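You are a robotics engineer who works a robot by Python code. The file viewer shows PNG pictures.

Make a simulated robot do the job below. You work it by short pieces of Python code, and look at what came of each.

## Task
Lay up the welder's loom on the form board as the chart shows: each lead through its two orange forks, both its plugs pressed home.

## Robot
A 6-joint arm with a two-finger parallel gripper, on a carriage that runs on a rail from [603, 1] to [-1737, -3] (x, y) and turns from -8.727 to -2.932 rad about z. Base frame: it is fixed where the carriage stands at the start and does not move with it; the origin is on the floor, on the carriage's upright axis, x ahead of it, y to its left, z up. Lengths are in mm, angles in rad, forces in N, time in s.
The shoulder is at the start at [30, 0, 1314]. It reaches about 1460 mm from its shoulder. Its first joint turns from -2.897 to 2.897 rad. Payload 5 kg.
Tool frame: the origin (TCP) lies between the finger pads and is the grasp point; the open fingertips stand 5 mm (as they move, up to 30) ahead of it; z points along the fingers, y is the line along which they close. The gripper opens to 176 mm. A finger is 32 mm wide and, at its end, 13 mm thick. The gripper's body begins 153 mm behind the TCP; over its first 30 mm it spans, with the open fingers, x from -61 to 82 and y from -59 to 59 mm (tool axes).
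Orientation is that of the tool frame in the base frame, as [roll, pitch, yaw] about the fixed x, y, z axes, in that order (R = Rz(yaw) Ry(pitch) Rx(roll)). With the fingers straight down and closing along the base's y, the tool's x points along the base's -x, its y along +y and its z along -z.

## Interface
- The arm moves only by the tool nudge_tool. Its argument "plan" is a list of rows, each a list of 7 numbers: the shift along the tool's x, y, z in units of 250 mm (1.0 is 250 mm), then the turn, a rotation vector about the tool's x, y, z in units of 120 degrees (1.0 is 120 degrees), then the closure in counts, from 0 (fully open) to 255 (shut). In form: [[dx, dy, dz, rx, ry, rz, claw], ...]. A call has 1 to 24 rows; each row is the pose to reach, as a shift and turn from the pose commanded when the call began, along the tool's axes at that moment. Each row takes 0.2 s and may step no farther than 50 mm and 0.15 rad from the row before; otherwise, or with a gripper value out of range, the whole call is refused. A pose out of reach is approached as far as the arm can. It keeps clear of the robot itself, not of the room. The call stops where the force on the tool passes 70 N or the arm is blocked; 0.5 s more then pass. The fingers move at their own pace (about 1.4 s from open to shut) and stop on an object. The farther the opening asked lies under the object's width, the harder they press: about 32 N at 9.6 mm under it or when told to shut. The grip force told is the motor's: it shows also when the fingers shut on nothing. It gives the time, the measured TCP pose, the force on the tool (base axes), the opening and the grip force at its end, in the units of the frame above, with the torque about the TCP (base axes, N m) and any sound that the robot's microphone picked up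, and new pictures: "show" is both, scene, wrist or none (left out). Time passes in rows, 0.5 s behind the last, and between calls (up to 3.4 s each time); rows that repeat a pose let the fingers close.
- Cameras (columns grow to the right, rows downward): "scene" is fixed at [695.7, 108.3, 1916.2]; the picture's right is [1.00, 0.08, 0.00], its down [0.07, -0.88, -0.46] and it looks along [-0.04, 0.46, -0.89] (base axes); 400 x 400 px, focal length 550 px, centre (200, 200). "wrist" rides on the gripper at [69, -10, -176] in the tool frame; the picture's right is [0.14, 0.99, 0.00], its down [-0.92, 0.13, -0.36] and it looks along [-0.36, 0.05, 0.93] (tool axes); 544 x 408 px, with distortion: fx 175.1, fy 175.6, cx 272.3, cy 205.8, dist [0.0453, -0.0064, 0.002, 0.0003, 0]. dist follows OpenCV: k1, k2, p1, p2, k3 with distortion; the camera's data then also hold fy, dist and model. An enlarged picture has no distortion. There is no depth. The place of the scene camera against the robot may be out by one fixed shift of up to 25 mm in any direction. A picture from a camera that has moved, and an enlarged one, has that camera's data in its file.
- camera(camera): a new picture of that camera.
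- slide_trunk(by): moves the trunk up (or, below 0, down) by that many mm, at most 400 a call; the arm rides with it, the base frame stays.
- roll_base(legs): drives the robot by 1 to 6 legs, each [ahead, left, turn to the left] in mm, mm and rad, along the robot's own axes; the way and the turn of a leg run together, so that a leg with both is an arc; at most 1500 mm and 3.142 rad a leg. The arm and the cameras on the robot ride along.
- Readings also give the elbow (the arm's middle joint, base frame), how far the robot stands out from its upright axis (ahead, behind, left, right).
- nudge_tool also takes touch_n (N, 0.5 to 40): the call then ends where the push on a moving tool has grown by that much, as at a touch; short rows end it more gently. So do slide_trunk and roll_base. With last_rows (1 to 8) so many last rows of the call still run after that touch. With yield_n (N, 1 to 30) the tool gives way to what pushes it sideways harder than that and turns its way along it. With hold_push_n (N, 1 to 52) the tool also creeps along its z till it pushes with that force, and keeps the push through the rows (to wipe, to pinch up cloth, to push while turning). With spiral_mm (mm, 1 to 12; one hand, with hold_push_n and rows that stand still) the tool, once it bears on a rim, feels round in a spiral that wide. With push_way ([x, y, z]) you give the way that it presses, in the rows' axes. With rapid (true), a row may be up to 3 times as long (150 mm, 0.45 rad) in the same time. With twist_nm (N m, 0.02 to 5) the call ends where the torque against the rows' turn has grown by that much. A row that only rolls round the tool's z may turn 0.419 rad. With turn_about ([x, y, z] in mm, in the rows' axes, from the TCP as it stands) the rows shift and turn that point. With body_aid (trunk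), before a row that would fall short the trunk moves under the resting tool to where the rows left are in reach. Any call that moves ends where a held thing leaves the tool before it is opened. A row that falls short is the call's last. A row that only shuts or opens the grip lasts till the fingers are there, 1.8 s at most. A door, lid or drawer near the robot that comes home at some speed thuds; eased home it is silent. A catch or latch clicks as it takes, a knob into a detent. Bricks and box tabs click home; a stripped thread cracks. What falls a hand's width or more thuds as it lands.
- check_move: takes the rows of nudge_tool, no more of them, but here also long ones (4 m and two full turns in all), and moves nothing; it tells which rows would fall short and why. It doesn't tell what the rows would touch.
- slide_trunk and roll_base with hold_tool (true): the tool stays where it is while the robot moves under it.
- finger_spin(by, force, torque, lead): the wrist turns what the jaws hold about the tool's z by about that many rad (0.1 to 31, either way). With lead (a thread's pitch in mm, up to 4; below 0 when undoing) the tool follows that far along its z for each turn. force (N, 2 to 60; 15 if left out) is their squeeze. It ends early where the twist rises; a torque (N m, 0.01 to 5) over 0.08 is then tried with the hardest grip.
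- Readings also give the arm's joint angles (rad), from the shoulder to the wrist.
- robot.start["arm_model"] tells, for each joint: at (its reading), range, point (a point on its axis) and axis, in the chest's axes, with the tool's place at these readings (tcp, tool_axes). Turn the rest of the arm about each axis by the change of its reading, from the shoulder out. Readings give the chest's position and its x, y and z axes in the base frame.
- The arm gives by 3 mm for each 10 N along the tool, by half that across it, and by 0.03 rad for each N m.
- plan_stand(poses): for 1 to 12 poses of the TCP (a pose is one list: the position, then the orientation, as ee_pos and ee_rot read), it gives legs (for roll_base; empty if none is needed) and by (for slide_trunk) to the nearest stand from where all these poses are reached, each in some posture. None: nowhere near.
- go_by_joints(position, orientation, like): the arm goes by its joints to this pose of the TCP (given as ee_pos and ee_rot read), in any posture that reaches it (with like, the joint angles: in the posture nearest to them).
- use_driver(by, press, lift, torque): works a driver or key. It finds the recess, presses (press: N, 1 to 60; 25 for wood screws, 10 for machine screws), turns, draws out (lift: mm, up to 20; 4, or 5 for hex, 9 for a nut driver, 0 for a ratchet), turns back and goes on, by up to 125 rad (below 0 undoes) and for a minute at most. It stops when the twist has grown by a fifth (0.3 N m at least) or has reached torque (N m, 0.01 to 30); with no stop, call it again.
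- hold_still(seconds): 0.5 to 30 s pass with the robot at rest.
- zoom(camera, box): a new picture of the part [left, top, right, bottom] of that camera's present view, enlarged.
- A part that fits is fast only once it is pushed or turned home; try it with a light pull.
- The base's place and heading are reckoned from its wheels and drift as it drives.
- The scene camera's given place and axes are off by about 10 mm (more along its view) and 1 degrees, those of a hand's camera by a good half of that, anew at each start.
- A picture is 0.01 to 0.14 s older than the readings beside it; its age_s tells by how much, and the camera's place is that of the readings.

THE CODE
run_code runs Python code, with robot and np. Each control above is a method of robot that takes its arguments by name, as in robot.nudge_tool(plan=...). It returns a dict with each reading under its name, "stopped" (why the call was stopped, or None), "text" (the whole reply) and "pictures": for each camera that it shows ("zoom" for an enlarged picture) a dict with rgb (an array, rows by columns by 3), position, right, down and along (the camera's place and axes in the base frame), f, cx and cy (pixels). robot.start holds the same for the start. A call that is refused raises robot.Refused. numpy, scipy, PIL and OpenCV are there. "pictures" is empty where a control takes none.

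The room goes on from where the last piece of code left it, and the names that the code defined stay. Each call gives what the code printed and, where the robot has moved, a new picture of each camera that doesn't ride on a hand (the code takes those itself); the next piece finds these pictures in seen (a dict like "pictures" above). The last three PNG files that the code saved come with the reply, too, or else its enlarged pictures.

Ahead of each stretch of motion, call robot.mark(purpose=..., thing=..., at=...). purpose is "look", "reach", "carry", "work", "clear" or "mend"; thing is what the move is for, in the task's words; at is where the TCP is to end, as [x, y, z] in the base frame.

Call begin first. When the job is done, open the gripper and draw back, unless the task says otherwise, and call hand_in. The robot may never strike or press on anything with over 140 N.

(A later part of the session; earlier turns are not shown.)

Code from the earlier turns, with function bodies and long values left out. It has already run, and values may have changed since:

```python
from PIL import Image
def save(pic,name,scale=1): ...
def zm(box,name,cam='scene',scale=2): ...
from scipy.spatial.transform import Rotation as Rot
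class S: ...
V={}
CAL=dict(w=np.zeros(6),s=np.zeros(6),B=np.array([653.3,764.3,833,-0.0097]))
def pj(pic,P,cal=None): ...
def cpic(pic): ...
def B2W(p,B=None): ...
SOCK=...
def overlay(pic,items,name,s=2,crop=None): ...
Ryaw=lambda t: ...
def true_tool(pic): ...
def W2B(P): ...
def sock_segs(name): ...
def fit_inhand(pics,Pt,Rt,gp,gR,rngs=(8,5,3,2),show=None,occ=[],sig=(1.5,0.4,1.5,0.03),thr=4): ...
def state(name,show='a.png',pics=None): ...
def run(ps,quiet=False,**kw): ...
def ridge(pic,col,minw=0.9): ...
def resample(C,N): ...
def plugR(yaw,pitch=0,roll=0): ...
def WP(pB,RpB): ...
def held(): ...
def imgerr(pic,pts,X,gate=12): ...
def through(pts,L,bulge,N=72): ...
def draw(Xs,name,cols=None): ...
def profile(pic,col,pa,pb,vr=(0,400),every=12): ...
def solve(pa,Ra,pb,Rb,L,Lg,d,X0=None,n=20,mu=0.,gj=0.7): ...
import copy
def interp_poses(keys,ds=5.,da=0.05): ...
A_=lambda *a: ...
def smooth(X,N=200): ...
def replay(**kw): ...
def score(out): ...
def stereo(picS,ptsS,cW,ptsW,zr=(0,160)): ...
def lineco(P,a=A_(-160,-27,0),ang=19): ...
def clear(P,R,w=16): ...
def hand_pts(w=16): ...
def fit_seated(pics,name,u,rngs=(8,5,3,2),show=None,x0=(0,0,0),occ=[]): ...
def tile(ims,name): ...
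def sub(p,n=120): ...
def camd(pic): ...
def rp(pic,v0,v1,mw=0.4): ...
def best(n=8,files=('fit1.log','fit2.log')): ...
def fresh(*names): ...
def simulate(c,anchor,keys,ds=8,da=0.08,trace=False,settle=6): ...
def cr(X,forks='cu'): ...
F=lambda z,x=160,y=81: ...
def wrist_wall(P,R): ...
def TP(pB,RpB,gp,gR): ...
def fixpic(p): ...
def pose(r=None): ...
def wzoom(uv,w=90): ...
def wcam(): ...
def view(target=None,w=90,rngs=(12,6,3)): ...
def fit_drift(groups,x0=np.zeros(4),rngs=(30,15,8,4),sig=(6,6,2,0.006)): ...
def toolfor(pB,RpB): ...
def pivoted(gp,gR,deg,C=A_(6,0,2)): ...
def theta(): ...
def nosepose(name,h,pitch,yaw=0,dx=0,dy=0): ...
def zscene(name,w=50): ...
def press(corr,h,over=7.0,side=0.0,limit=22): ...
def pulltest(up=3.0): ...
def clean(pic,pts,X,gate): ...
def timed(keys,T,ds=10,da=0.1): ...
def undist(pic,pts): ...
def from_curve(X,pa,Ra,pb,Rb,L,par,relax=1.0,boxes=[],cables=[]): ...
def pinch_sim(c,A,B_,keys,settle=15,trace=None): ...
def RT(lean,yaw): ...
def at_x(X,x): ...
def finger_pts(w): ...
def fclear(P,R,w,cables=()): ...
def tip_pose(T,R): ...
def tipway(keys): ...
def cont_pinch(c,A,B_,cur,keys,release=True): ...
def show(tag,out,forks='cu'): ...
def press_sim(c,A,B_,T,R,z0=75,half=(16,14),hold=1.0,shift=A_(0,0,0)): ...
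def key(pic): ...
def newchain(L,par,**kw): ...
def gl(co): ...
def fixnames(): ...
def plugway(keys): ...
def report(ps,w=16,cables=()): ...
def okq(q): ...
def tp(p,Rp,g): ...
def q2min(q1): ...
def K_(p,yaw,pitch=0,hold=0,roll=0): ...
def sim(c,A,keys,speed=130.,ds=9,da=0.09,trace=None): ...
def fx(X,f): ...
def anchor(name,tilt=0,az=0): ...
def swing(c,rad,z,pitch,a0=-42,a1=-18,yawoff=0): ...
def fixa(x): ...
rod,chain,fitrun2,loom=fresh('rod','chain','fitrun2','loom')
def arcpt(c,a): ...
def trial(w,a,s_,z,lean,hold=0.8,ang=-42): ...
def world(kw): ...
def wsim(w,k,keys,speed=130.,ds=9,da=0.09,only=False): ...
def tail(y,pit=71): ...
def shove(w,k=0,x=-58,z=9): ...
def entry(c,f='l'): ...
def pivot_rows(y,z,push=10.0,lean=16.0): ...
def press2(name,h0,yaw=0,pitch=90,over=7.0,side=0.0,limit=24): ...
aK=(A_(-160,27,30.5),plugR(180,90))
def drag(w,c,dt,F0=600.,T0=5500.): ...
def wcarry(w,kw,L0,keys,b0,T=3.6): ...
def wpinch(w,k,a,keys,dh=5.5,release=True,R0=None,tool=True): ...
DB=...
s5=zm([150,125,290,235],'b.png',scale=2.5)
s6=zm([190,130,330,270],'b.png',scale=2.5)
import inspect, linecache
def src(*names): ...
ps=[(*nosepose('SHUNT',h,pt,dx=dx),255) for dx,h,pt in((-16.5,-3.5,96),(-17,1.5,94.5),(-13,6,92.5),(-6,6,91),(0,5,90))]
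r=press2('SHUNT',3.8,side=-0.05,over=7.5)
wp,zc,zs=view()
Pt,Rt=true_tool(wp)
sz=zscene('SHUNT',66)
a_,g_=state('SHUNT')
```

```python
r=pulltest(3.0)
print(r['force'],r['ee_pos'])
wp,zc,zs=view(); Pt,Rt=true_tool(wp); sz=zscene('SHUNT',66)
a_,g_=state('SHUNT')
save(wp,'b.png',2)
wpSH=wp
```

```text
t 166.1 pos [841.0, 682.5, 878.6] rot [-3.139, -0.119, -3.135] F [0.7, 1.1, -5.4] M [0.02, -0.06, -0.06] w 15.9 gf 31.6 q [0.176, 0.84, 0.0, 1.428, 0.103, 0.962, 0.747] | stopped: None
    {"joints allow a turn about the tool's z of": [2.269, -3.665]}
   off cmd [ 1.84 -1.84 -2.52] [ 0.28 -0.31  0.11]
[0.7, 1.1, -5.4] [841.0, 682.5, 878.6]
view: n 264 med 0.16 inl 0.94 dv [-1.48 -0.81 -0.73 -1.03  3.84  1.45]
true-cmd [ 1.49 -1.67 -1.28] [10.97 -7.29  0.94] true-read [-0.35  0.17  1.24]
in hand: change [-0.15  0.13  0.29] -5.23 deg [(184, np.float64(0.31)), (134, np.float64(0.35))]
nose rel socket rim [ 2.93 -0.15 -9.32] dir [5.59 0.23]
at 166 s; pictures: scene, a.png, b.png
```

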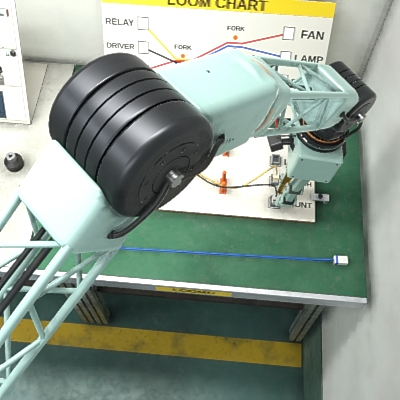

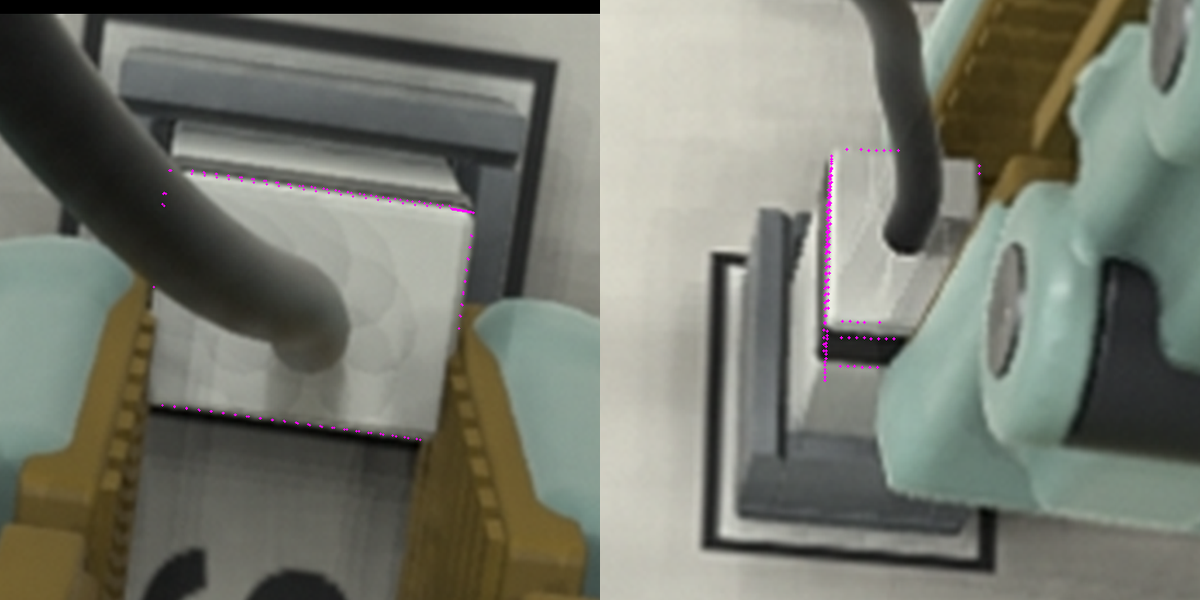

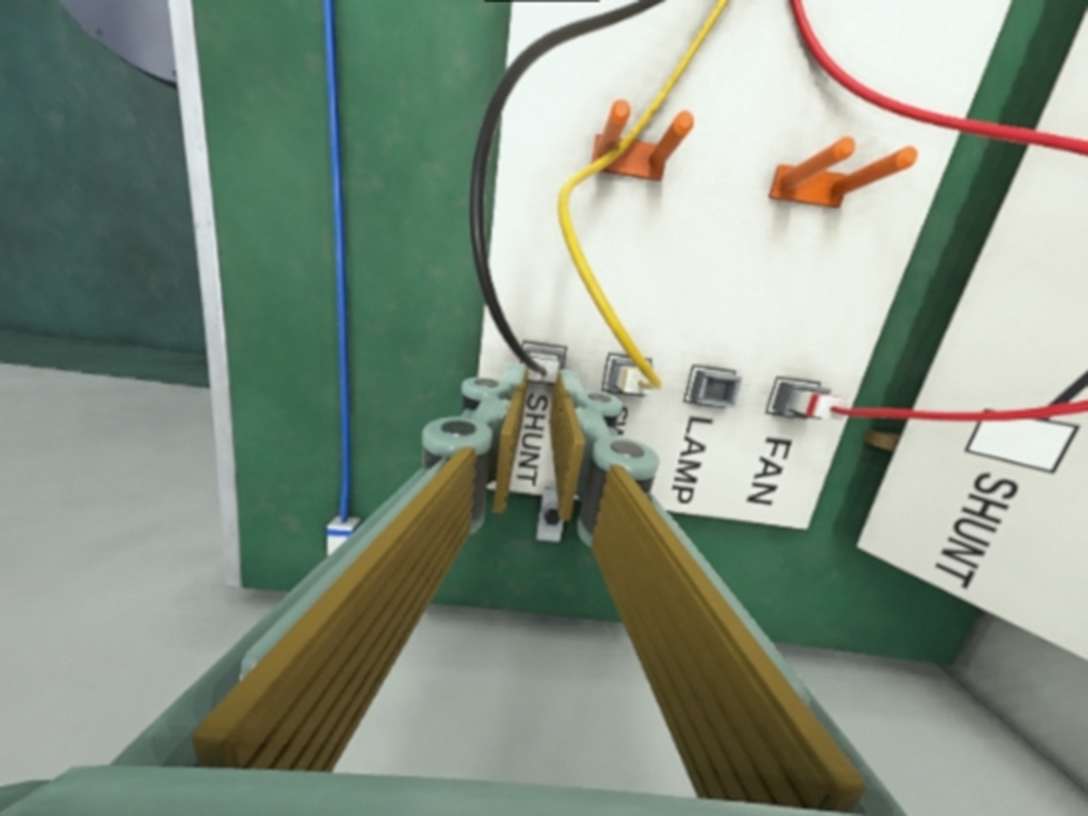

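```python
z1=zm([180,130,300,230],'a.png',scale=2)
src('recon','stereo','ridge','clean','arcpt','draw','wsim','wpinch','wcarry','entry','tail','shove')
```

```text
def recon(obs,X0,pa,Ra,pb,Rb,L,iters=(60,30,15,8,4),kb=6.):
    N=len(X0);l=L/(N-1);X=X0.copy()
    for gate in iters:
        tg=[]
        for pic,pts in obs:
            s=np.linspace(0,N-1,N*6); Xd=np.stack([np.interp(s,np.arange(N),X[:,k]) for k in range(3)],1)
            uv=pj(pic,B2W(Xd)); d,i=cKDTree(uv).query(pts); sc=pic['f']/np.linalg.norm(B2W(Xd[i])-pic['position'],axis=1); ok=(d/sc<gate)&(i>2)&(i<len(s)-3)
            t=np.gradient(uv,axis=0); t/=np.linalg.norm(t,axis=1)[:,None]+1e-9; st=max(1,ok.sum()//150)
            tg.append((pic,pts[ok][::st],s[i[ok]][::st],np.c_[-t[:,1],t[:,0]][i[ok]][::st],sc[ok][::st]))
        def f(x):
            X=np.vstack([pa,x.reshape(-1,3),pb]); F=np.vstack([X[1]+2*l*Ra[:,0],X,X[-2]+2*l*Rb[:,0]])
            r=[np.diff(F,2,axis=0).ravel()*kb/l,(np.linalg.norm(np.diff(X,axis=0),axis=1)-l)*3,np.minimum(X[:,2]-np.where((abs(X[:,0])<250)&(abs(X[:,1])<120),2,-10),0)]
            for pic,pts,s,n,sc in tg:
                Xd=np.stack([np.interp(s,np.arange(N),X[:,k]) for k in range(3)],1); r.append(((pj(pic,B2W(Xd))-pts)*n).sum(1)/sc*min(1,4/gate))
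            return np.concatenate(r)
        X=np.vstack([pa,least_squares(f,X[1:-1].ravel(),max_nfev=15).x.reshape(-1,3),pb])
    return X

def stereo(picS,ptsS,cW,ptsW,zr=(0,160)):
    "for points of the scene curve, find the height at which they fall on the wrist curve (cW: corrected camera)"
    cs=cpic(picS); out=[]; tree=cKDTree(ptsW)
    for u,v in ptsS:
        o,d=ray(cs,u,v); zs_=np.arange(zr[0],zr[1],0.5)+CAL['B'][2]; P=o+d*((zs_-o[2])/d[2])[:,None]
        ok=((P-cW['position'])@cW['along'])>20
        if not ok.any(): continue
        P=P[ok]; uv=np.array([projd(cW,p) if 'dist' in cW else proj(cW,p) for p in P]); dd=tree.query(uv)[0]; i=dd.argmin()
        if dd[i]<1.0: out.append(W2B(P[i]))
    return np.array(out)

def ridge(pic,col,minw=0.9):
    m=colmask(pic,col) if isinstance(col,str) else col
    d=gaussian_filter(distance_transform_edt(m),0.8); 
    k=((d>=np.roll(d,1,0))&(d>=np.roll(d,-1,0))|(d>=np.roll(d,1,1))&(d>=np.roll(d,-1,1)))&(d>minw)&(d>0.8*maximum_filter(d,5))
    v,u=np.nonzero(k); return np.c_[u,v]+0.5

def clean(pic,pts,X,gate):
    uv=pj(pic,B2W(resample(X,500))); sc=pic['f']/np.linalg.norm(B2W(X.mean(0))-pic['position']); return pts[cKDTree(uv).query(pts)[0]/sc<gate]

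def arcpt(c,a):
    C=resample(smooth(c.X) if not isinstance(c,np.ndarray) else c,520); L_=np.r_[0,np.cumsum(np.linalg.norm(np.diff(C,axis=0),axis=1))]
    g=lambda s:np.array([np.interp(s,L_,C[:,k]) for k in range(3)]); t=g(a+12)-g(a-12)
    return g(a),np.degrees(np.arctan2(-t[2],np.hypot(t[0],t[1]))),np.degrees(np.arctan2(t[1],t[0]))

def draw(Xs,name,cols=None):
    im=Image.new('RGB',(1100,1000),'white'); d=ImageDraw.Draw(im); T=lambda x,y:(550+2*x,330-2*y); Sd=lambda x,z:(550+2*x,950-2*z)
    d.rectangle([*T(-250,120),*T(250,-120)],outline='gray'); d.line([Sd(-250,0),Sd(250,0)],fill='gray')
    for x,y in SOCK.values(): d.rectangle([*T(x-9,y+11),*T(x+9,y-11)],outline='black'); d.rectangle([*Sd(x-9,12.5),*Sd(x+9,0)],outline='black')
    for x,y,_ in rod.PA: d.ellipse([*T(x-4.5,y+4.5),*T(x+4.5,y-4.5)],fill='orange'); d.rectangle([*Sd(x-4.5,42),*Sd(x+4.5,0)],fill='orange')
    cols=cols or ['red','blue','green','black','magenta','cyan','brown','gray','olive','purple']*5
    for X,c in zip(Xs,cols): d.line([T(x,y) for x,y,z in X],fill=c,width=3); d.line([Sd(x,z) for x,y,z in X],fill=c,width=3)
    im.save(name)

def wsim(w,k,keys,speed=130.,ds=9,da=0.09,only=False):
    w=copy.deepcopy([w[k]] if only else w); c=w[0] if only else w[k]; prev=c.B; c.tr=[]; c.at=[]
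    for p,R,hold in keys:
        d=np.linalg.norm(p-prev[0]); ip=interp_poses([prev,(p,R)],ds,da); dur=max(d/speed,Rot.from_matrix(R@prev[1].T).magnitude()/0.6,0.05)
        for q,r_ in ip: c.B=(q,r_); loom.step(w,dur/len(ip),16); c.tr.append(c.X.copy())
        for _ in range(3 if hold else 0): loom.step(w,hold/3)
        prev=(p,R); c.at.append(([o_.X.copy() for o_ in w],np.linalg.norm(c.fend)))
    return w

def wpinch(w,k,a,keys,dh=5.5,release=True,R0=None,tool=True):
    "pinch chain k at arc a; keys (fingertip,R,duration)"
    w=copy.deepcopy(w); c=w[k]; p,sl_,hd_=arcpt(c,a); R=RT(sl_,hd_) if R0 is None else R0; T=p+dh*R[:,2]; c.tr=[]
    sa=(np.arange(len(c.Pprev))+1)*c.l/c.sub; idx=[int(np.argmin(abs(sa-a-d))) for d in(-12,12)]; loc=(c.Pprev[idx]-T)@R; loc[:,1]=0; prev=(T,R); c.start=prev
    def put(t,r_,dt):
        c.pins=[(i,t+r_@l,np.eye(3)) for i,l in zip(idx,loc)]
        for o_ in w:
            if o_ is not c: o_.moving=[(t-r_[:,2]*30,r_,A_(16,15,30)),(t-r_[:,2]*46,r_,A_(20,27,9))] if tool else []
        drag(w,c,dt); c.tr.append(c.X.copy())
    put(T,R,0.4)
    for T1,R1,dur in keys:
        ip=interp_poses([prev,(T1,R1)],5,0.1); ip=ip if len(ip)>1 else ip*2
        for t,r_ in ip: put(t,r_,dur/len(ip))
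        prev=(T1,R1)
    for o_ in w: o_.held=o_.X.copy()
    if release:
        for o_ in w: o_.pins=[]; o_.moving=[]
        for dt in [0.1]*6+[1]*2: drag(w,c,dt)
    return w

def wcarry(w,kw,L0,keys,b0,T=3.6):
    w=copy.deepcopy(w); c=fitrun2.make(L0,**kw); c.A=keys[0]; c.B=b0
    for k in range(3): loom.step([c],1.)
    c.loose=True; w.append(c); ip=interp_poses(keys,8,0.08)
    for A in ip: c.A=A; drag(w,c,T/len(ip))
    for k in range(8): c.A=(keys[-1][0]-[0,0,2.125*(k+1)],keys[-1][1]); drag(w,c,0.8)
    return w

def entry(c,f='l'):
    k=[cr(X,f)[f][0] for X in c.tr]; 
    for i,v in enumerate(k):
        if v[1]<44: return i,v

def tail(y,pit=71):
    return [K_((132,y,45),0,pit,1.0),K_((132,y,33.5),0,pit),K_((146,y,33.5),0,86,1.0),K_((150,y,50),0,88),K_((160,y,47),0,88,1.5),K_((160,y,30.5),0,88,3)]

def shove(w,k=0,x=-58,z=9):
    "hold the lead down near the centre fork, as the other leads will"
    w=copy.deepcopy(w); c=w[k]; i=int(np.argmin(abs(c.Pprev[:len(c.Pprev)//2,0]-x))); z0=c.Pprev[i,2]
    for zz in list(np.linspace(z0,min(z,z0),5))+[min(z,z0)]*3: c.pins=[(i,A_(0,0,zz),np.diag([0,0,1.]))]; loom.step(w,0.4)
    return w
at 166 s; pictures: a.png
```

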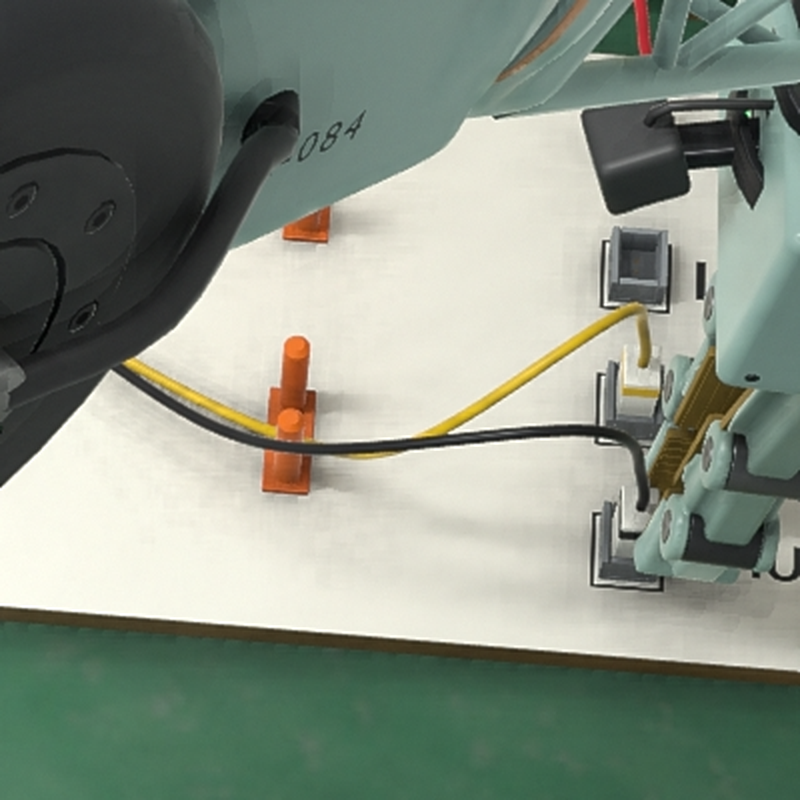

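```python
fixnames()
print(DB[0][2].l*(len(DB[0][2].X)-1), aK)
aH=(A_(160,-81,30.5),plugR(0,90))
KD=[wsim(w,2,[K_((146,-83.5,33.5),0,90,1.0),K_((150,-81,50),0,90),K_((160,-81,47),0,90,1.5),K_((160,-81,30.5),0,90,3)]) for w in DB]
print([fx(w[2].X,'cl') for w in KD])
zD=wzoom((285,100),240); zE=wzoom((440,130),200)
save(zD,'a.png',1); save(zE,'b.png',1)
pw=ridge(zD,'black',1.5); psn=ridge(z1,'black',0.8)
print(len(pw),len(psn))
overlay(z1,[(psn,(255,0,255)),(pj(z1,B2W(smooth(KD[0][2].X))),(0,255,255))],'c.png',2)
```

```text
491.859 (array([-160. ,   27. ,   30.5]), array([[-0., -0., -1.],
       [ 0., -1.,  0.],
       [-1.,  0.,  0.]]))
['c[[3.1, 23.4]] l[[-5.3, 21.7]]', 'c[[0.6, 25.4]] l[[-4.5, 18.8]]']
1385 2340
at 166 s; pictures: a.png, b.png, c.png
```

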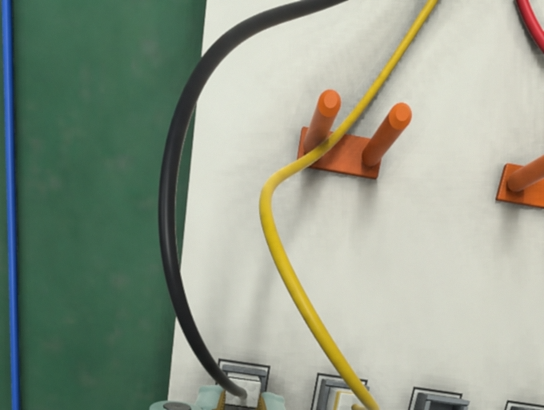

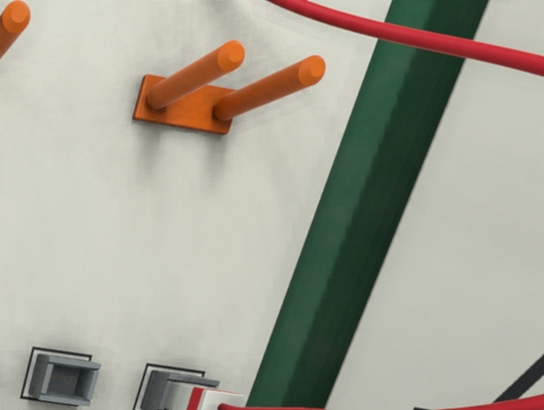

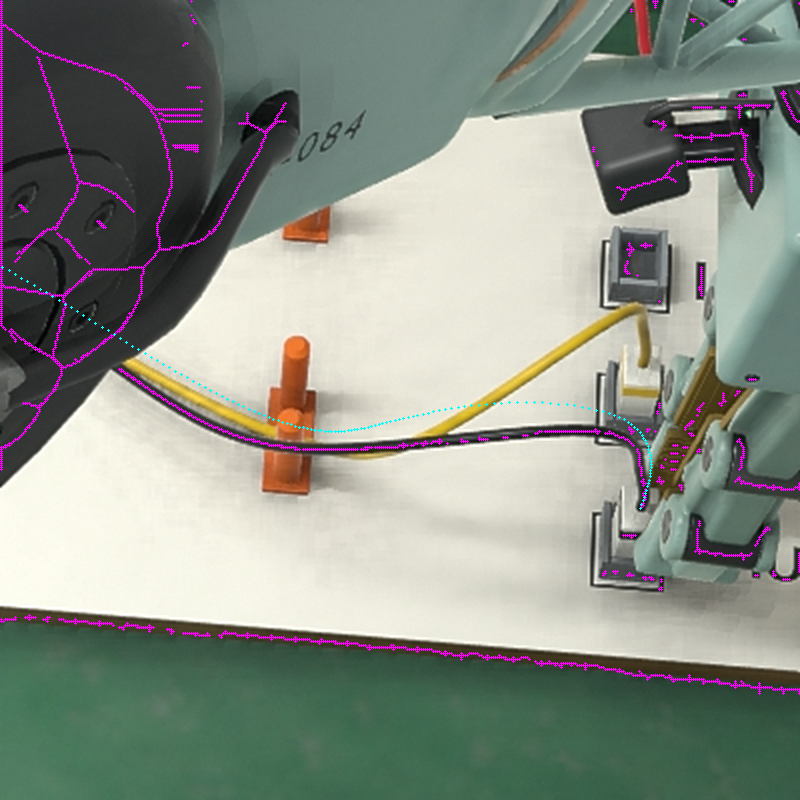

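```python
m=(psn[:,0]>62)&(psn[:,0]<322)&(psn[:,1]>183)&(psn[:,1]<250)&~((psn[:,0]>300)&(psn[:,1]<212))&~((psn[:,0]<310)&(psn[:,1]>232))
ptsS=psn[m]; pwK=pw[(pw[:,0]>150)&(pw[:,0]<360)&(pw[:,1]<392)&~((pw[:,1]>350)&(pw[:,0]>235))]
st=stereo(z1,ptsS[np.argsort(ptsS[:,0])][::6],cpic(zD),pwK)
print(st.round(1))
for k in list(V)[-8:]:
    print(k,V[k]['r']['time_s'],W2B(V[k]['cmd'][0]).round())
```

```text
[[  19.   -72.5   47.5]
 [  23.1  -76.3   51. ]
 [  27.1  -80.    55.5]
 [  31.1  -83.4   59.5]
 [  34.4  -85.5   62.5]
 [  38.3  -89.1   67. ]
 [  42.1  -91.8   71. ]
 [  45.2  -93.5   74.5]
 [  49.   -95.8   78. ]
 [  52.7  -97.7   82. ]
 [  56.4  -99.3   85.5]
 [  60.  -101.    89. ]
 [  63.7 -102.6   92.5]
 [  67.9 -103.9   95.5]
 [  70.8 -104.6   98.5]
 [  74.4 -105.7  101. ]
 [  77.9 -106.4  104. ]
 [  80.3 -106.7  105. ]
 [  85.  -107.7  107.5]
 [  87.9 -107.7  110.5]
 [  90.2 -108.1  111.5]
 [  98.  -108.5  113.5]
 [ 103.9 -108.1  115. ]
 [ 115.8 -106.2  116. ]
 [ 121.6 -105.4  118. ]
 [ 125.3 -104.5  117. ]
 [ 129.  -103.3  115.5]
 [ 132.9 -101.5  113. ]
 [ 136.8  -99.4  110. ]
 [ 140.9  -97.2  105.5]
 [ 144.5  -94.5  100. ]
 [ 149.4  -90.2   89.5]
 [ 146.7 -104.3  119. ]
 [ 151.1 -106.7  104. ]
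 [ 152.3 -107.6   99.5]
 [ 153.2 -108.5   97.5]]
43 144.0 [-123.   15.   30.]
44 149.3 [ 164. -227.   63.]
45 152.2 [ 185. -237.   22.]
46 159.0 [152. -84.  59.]
47 160.8 [170. -83.  48.]
48 162.5 [178. -80.  59.]
49 165.1 [177. -80.  37.]
50 166.1 [177. -80.  48.]
at 166 s; pictures: none, as the robot has not moved
```

```python
out=Image.new('RGB',(1200,900))
for i,k in enumerate((46,47,48,49)):
    im=Image.fromarray(V[k]['w']['rgb']).crop((170,0,470,225)).resize((600,450),Image.LANCZOS); out.paste(im,(600*(i%2),450*(i//2)))
out.save('a.png')
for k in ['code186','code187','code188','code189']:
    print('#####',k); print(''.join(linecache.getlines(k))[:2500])
```

```text
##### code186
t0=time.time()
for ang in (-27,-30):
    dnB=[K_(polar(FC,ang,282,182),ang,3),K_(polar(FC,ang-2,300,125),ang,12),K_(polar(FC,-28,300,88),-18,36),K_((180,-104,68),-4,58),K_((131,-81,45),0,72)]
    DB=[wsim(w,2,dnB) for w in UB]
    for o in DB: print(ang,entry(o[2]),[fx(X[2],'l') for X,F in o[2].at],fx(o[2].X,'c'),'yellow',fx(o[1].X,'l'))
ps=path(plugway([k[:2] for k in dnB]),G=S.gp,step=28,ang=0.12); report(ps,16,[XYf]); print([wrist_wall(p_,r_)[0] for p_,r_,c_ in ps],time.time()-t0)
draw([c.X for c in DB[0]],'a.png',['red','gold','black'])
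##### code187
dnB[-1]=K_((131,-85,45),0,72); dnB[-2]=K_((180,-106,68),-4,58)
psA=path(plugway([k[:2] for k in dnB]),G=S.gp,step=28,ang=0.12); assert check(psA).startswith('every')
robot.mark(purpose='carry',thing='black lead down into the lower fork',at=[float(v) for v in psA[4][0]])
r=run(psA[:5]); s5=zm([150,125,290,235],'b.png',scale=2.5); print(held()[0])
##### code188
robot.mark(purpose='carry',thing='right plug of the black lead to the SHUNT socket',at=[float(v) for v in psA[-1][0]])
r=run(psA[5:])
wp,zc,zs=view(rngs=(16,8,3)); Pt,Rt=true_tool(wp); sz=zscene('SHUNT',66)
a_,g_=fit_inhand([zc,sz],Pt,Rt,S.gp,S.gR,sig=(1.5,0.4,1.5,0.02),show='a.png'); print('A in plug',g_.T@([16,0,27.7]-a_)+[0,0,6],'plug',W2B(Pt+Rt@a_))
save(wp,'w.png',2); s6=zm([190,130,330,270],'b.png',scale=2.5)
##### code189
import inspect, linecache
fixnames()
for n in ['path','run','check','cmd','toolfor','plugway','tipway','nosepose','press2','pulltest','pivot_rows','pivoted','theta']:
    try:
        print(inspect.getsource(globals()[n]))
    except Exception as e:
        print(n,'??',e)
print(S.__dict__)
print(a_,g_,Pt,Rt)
at 166 s; pictures: a.png
```

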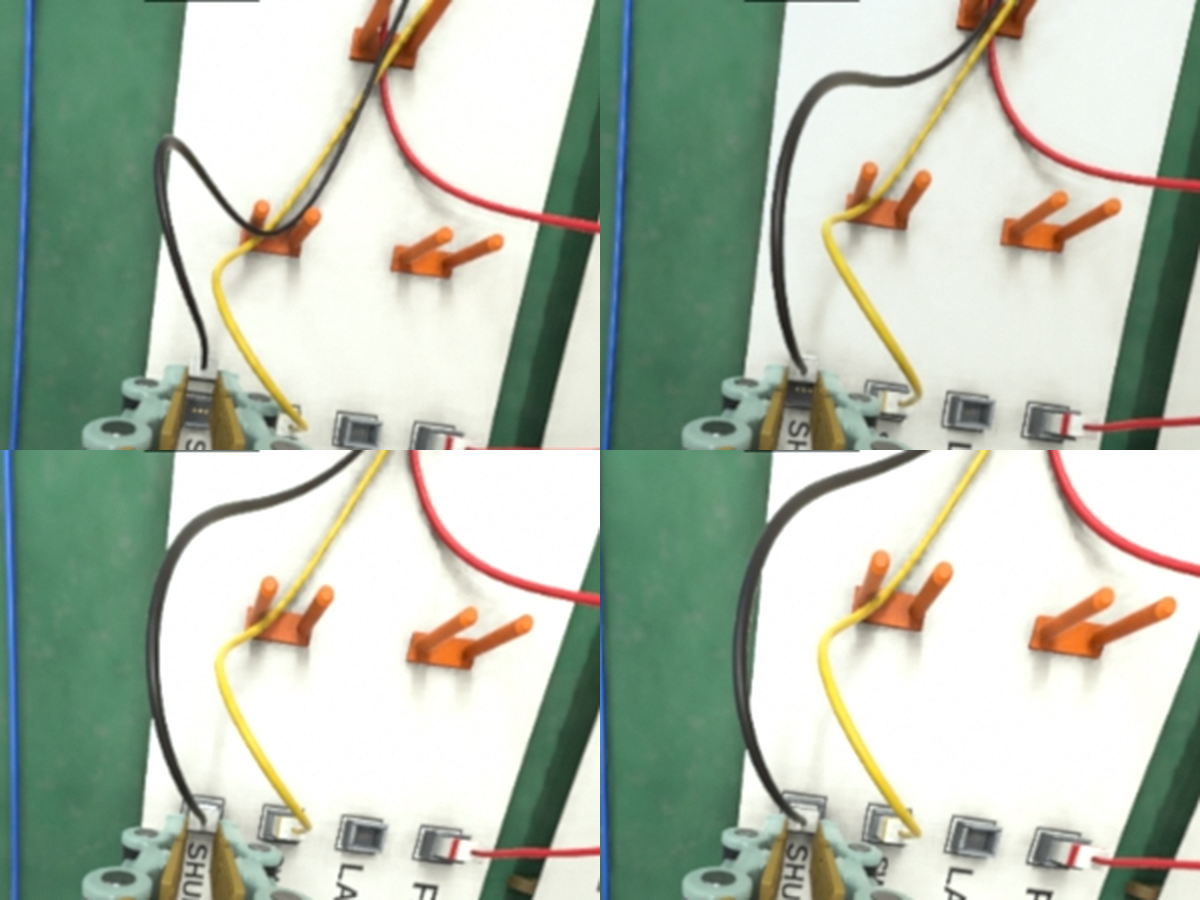

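```python
import os; print(os.cpu_count())
```

```text
import numpy as np
from scipy.spatial.transform import Rotation as Rot
from rod import box_sdf,cap_sdf,PA,FORK,SOCK,crossings,I3
PB=PA+[0,0,37.5]
FLIP=np.diag([-1.,-1,1])
    def __init__(s,L,Lg=80.,M0=0.,gj=1.,mu=0.6,kend=1.,n=None,ky=None,sub=4,hard=0.,tau=1e-3,kyend=1.,mend=1.,mtw=1.,ph=42.,keep=1.):
        s.keep=keep
        s.tau=tau; s.kyend=kyend
        s.n=n or int(round(L/25.95)); s.l=L/s.n; s.k=np.ones((s.n+1,3))*Lg**3/s.l; s.k[:,0]*=gj; s.k[[0,-1]]*=kend
        s.slip=np.zeros((s.n+1,3)); s.mend=np.ones((s.n+1,3)); s.mend[:,0]=mtw; s.mend[[0,-1]]*=mend; s.PB=PA+[0,0,ph-4.5]; s.M0=M0; s.mu=mu; s.th=np.zeros((s.n+1,3)); s.rest=np.zeros((s.n+1,3)); s.ky=ky; s.boxes=[]; s.moving=[]; s.cables=[]; s.sub=sub; s.Pprev=None; s.pins=[]; s.hard=hard
        s.link=np.repeat(np.arange(s.n),sub); s.frac=np.tile((np.arange(sub)+1.)/sub,s.n); s.mask=(s.link[:,None]>=np.arange(s.n+1)[None])*1.
        d,n=cap_sdf(M,PA,s.PB,4.7); ds.append(d);ns.append(n)
        for b in s.boxes: d,n=box_sdf(M,*b); ds.append(d);ns.append(n)
        for C in s.cables: d,n=cap_sdf(M,C[:-1],C[1:],2.); ds.append(d);ns.append(n)
        s.nfix=len(ds)
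        for b in s.moving: d,n=box_sdf(M,*b); ds.append(d);ns.append(n)
        return np.array(ds)-2,np.array(ns)
    def step(s,pa,Ra,pb,Rb,iters=25,dt=0.1):
        s.dt=dt
        s.pa,s.Ra=np.array(pa,float),Ra; th=s.th.copy(); th0=s.th.copy()
        if hasattr(s,'R'): th[0]=Rot.from_matrix((Ra@FLIP).T@s.R[0]).as_rotvec()
        n=s.n; K=s.k[1,1]; kc=max(K/40,300.); kp=kc*2; kr=K*60; wp=s.l/s.sub
        X,R,P=s.fk(th); Pp=P.copy() if s.Pprev is None else s.Pprev
        d,nn=s.sdf(Pp); fn=kc*np.maximum(-d[:s.nfix],0); lam=np.minimum(fn.sum(0),3000)*s.mu; nf=nn[fn.argmax(0),np.arange(len(P))]; Pt=I3-nf[:,:,None]*nf[:,None,:]
        eps=0.04; et=4e-4; kv=0.02
            X,R,P=s.fk(th); d,nn=s.sdf(P); pen=np.maximum(-d,0); u=np.einsum('ijk,ik->ij',Pt,P-Pp); un=np.sqrt((u*u).sum(1)+eps**2); dt=th-s.slip; dy=s.M0*s.mend/(K*12)+1e-9; dn=np.maximum(np.abs(dt),dy)
            V=0.5*(s.k*(th-s.rest)**2).sum()+wp*P[:,2].sum()+0.5*kc*(pen**2).sum()+(lam*un).sum()+(s.M0*s.mend*(0.5*dt*dt/dn+0.5*dn)).sum()+0.5*kv*((P-Pp)**2).sum()
            if pb is not None:
                ep=X[-1]-pb; er=Rot.from_matrix(R[-1]@Rb.T).as_rotvec(); V+=0.5*kp*ep@ep+0.5*kr*er@er
            for i,q,W in s.pins: V+=0.5*kp*(P[i]-q)@W@(P[i]-q)
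            if not grad: return V
            a=np.linalg.norm(th,axis=1)[:,None,None]+1e-9; Sk=skew(th); Jr=I3-(1-np.cos(a))/a**2*Sk+(a-np.sin(a))/a**3*Sk@Sk; W=R@Jr
            J=-(skew(P[:,None]-X[None])@W[None])*s.mask[:,:,None,None]; J=J.transpose(0,2,1,3).reshape(len(P),3,-1); Jw=W.transpose(1,0,2).reshape(3,-1)
            f=-kc*(pen[...,None]*nn).sum(0)+(lam/un)[:,None]*u+kv*(P-Pp); f[:,2]+=wp
            Hn=kc*np.einsum('ci,cij,cik->ijk',(d<0.01)*1.,nn,nn)+(lam/un)[:,None,None]*Pt+kv*I3
            for i,q,Wp in s.pins: f[i]+=kp*Wp@(P[i]-q); Hn[i]+=kp*Wp
            if pb is not None: f[-1]+=kp*ep; Hn[-1]+=kp*I3; s.fend=-kp*ep; s.tend=-kr*er
            Jf=J.reshape(-1,J.shape[2]); g=Jf.T@f.ravel()+(s.k*(th-s.rest)+s.M0*s.mend*dt/dn).ravel(); H=Jf.T@(Hn@J).reshape(-1,J.shape[2])+np.diag((s.k+s.M0*s.mend/dn*np.where(dn>dy*1.001,0.35,1)).ravel())
            if pb is not None: g+=kr*Jw.T@er; H+=kr*Jw.T@Jw
            return V,g,H,Jf
        for it in range(iters):
            V,g,H,Jf=en(th,True); dx=-np.linalg.solve(H,g); mx=np.abs(Jf@dx).max()
            if mx<0.01 and np.abs(dx).max()<3e-4: break
            a=min(1,3./mx)
            for k in range(7):
                if en(th+a*dx.reshape(-1,3))<V: break
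                a*=0.4
            th=th+a*dx.reshape(-1,3)
        s.th=th; s.X,s.R,s.Pprev=s.fk(th); dy=s.M0*s.mend/(K*12); s.slip=th-np.clip(th-s.slip,-dy,dy)
        if s.ky:
            e=(th*s.keep-s.rest)[:,1:]; m=np.linalg.norm(e,axis=1)[:,None]; ky=s.ky*np.ones((s.n+1,1)); ky[[0,-1]]*=s.kyend; s.rest[:,1:]+=e*np.maximum(1-ky/(m+1e-9),0)*(1-np.exp(-s.dt/s.tau))*(1-s.hard)
        return s.X

2
at 166 s; pictures: none, as the robot has not moved
```

```python
import time
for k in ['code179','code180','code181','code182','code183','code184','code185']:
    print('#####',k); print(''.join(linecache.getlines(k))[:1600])
out=Image.new('RGB',(1200,600))
for i,p_ in enumerate((s5,s6)):
    out.paste(overlay(p_,[(pj(p_,B2W(smooth(DB[0][2].X))),(0,255,255))],None,2).resize((600,600)),(600*i,0))
out.save('a.png')
overlay(V[46]['w'],[(pj(V[46]['w'],B2W(smooth(DB[0][2].X))),(0,255,255))],'b.png',2)
```

```text
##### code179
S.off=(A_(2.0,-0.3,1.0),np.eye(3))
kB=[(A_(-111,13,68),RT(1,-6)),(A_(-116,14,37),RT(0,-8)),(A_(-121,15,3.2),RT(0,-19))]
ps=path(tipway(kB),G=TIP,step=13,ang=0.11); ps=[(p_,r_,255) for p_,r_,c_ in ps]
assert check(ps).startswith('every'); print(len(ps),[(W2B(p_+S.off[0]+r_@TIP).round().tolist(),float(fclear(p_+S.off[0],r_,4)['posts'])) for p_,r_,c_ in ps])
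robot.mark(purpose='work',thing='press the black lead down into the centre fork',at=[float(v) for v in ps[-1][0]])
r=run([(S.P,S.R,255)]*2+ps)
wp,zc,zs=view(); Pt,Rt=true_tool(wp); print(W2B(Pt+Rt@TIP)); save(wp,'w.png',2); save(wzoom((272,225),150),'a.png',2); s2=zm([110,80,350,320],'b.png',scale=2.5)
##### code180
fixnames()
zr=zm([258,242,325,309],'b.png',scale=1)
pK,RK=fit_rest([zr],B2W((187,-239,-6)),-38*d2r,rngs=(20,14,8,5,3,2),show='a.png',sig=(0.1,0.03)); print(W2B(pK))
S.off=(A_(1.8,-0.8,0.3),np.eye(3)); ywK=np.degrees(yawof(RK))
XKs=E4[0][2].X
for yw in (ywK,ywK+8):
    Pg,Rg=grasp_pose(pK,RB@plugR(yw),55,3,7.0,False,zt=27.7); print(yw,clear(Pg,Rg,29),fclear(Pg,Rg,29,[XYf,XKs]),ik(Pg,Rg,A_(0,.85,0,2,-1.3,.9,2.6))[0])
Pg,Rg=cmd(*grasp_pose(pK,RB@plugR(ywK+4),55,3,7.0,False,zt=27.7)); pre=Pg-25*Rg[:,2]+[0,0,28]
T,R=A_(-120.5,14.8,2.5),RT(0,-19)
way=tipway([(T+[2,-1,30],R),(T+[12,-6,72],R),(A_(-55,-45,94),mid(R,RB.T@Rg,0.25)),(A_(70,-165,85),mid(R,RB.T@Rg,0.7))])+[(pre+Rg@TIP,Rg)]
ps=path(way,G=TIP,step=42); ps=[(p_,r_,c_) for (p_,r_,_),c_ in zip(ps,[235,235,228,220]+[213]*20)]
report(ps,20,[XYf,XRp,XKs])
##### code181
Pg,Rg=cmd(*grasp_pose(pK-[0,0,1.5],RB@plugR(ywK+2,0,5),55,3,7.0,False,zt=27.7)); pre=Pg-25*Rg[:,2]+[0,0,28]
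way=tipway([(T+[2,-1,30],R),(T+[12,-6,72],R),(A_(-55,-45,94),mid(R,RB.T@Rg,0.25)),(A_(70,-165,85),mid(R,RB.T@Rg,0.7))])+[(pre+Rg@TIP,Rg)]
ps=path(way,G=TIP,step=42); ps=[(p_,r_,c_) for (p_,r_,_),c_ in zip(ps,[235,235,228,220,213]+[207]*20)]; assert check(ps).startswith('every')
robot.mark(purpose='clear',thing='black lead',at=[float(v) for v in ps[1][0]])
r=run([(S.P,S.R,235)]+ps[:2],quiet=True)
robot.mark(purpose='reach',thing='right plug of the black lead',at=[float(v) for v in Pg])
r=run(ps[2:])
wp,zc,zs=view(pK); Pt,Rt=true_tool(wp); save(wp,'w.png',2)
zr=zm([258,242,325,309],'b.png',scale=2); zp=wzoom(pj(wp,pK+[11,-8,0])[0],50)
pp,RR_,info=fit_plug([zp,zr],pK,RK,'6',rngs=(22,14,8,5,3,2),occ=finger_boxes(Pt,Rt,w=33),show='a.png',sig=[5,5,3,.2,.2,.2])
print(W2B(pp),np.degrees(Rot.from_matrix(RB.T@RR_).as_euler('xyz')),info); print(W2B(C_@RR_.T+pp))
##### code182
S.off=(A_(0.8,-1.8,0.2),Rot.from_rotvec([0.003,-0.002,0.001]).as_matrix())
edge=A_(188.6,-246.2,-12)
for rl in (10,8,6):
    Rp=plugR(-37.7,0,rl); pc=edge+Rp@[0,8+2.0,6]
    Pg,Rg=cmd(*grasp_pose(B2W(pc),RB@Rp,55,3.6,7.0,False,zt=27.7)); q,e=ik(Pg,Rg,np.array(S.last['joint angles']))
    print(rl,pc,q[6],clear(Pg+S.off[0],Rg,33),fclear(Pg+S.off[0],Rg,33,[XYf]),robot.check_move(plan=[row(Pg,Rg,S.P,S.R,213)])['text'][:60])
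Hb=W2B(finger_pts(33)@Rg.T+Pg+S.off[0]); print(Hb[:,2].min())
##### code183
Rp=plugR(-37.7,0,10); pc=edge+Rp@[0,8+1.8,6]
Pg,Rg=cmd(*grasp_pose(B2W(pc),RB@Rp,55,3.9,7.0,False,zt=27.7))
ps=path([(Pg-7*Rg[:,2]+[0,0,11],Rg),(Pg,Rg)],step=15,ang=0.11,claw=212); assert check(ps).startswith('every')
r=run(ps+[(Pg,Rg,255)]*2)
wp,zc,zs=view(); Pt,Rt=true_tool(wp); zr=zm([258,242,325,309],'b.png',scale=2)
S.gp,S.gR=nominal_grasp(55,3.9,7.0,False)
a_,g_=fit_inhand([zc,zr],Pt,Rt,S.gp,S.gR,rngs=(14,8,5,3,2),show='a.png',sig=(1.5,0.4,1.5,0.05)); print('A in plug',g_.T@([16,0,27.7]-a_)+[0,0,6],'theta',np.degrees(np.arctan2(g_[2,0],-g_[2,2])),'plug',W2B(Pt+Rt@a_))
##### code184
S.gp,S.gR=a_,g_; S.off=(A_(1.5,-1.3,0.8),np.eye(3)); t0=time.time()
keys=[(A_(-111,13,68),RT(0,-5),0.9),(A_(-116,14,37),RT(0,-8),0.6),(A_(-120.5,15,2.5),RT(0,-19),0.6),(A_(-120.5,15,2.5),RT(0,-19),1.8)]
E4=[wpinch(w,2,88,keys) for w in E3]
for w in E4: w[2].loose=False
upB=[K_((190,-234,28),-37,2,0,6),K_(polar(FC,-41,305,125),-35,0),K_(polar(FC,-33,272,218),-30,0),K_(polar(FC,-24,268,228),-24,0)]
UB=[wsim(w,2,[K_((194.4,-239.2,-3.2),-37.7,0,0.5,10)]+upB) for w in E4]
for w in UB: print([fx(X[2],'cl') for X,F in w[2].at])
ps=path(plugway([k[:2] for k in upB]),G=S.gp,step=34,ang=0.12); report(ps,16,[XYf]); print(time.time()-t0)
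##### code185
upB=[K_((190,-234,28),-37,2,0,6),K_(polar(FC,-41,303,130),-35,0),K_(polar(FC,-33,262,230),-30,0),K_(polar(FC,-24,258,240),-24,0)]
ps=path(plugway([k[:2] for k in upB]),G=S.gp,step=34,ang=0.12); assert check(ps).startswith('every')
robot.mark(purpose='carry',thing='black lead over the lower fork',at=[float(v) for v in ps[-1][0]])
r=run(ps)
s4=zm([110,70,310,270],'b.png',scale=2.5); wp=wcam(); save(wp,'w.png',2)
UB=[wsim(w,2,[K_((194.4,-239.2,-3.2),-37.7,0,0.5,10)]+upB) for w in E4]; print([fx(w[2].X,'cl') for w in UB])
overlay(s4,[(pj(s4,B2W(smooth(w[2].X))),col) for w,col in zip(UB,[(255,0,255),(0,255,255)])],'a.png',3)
at 166 s; pictures: a.png, b.png
```

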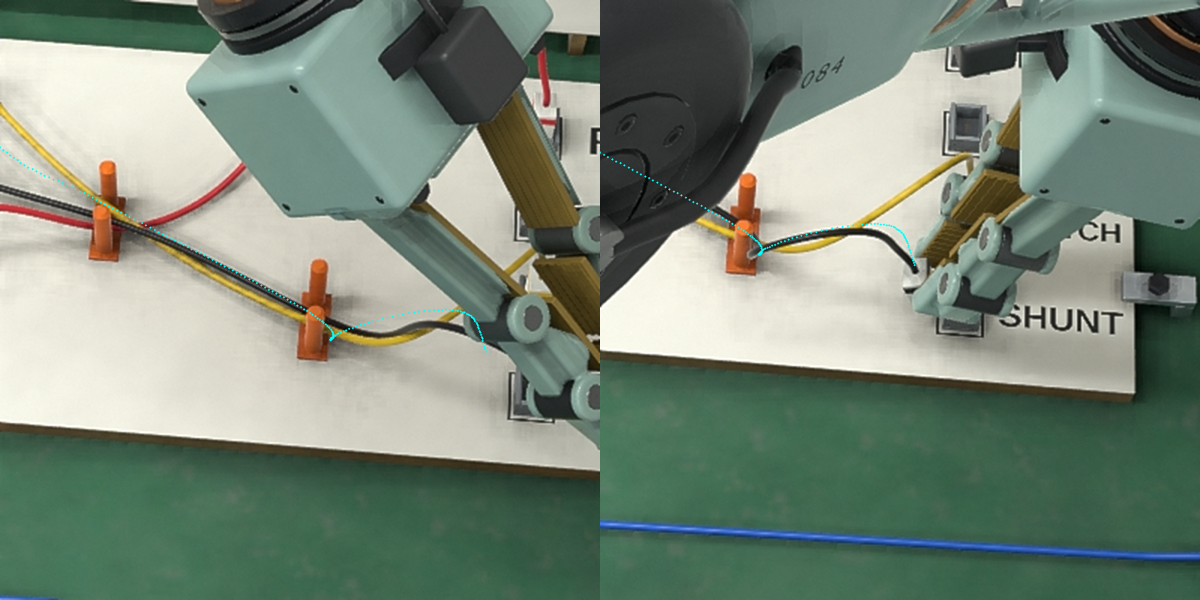

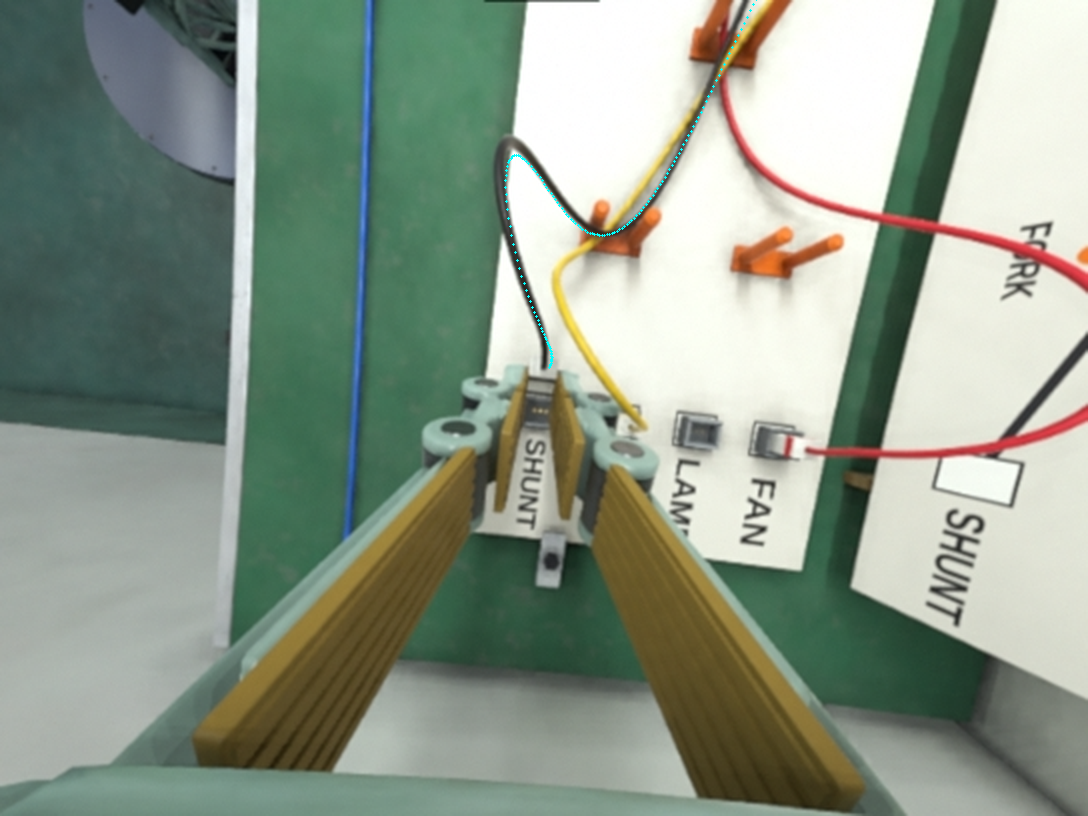

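```python
fixnames(); t0=time.time()
kp_=[K_((133,-84,39.6),0,72),K_((136.5,-84,33.6),0,72),K_((148.7,-84.5,35.5),0,99,2.0),K_((147,-81,48),0,96),K_((160,-81,45.5),0,92,1.5),K_((160,-81,30.5),0,90,3)]
KD=[wsim(w,2,kp_) for w in DB]
for o in KD: print([fx(X[2],'l') for X,F in o[2].at])
def forcepop(w,k,a,dy,dz,dur=0.5):
    w=copy.deepcopy(w); c=w[k]; sa=(np.arange(len(c.Pprev))+1)*c.l/c.sub; i=int(np.argmin(abs(sa-a))); p0=c.Pprev[i].copy()
    for s_ in (0.25,0.5,0.75,1): c.pins=[(i,p0+[0,0,dz*s_],np.diag([0,0,1.]))]; loom.step(w,dur/8)
    for s_ in (0.25,0.5,0.75,1): c.pins=[(i,p0+[0,dy*s_,dz],np.diag([0,1,1.]))]; loom.step(w,dur/8)
    c.pins=[]
    for dt in [0.05]*8+[0.5]*3: loom.step(w,dt)
    return w
KP=[]
for w in DB:
    o=wsim(w,2,[K_((133,-84,39.6),0,72),K_((136.5,-84,33.6),0,72),K_((148.7,-84.5,35.5),0,99)])
    X=resample(smooth(o[2].X),492); a=np.argmin(abs(X[:400,0]-45)); print('arc at lower fork',a)
    o=forcepop(o,2,a,-22,32); o=wsim(o,2,kp_[2:]); KP.append(o); print(fx(o[2].X,'cl'))
print(time.time()-t0)
draw([KP[0][2].X,KP[1][2].X,st[:32],KD[0][2].X],'a.png',['blue','cyan','black','gray'])
overlay(wpSH,[(pj(wpSH,B2W(smooth(o[k].X))),col) for o,col in zip(KP,[(255,0,255),(0,255,255)]) for k in (0,1,2)],'b.png',2)
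```

```text
['l[[-1.4, 13.8]]', 'l[[-1.8, 13.9]]', 'l[[-5.6, 27.5]]', 'l[[-10.3, 43.7]]', 'l[[-50.8, 64.2]]', 'l[[-57.8, 54.7]]']
['l[[-1.9, 13.8]]', 'l[[-1.9, 13.9]]', 'l[[-4.7, 20.0]]', 'l[[-4.6, 20.2]]', 'l[[-4.8, 20.7]]', 'l[[-4.9, 21.0]]']
arc at lower fork 263
c[[-6.3, 24.0]] l[[-61.8, 58.4]]
arc at lower fork 258
c[[-4.2, 23.6]] l[[-76.5, 45.3]]
18.140969276428223
at 166 s; pictures: a.png, b.png
```

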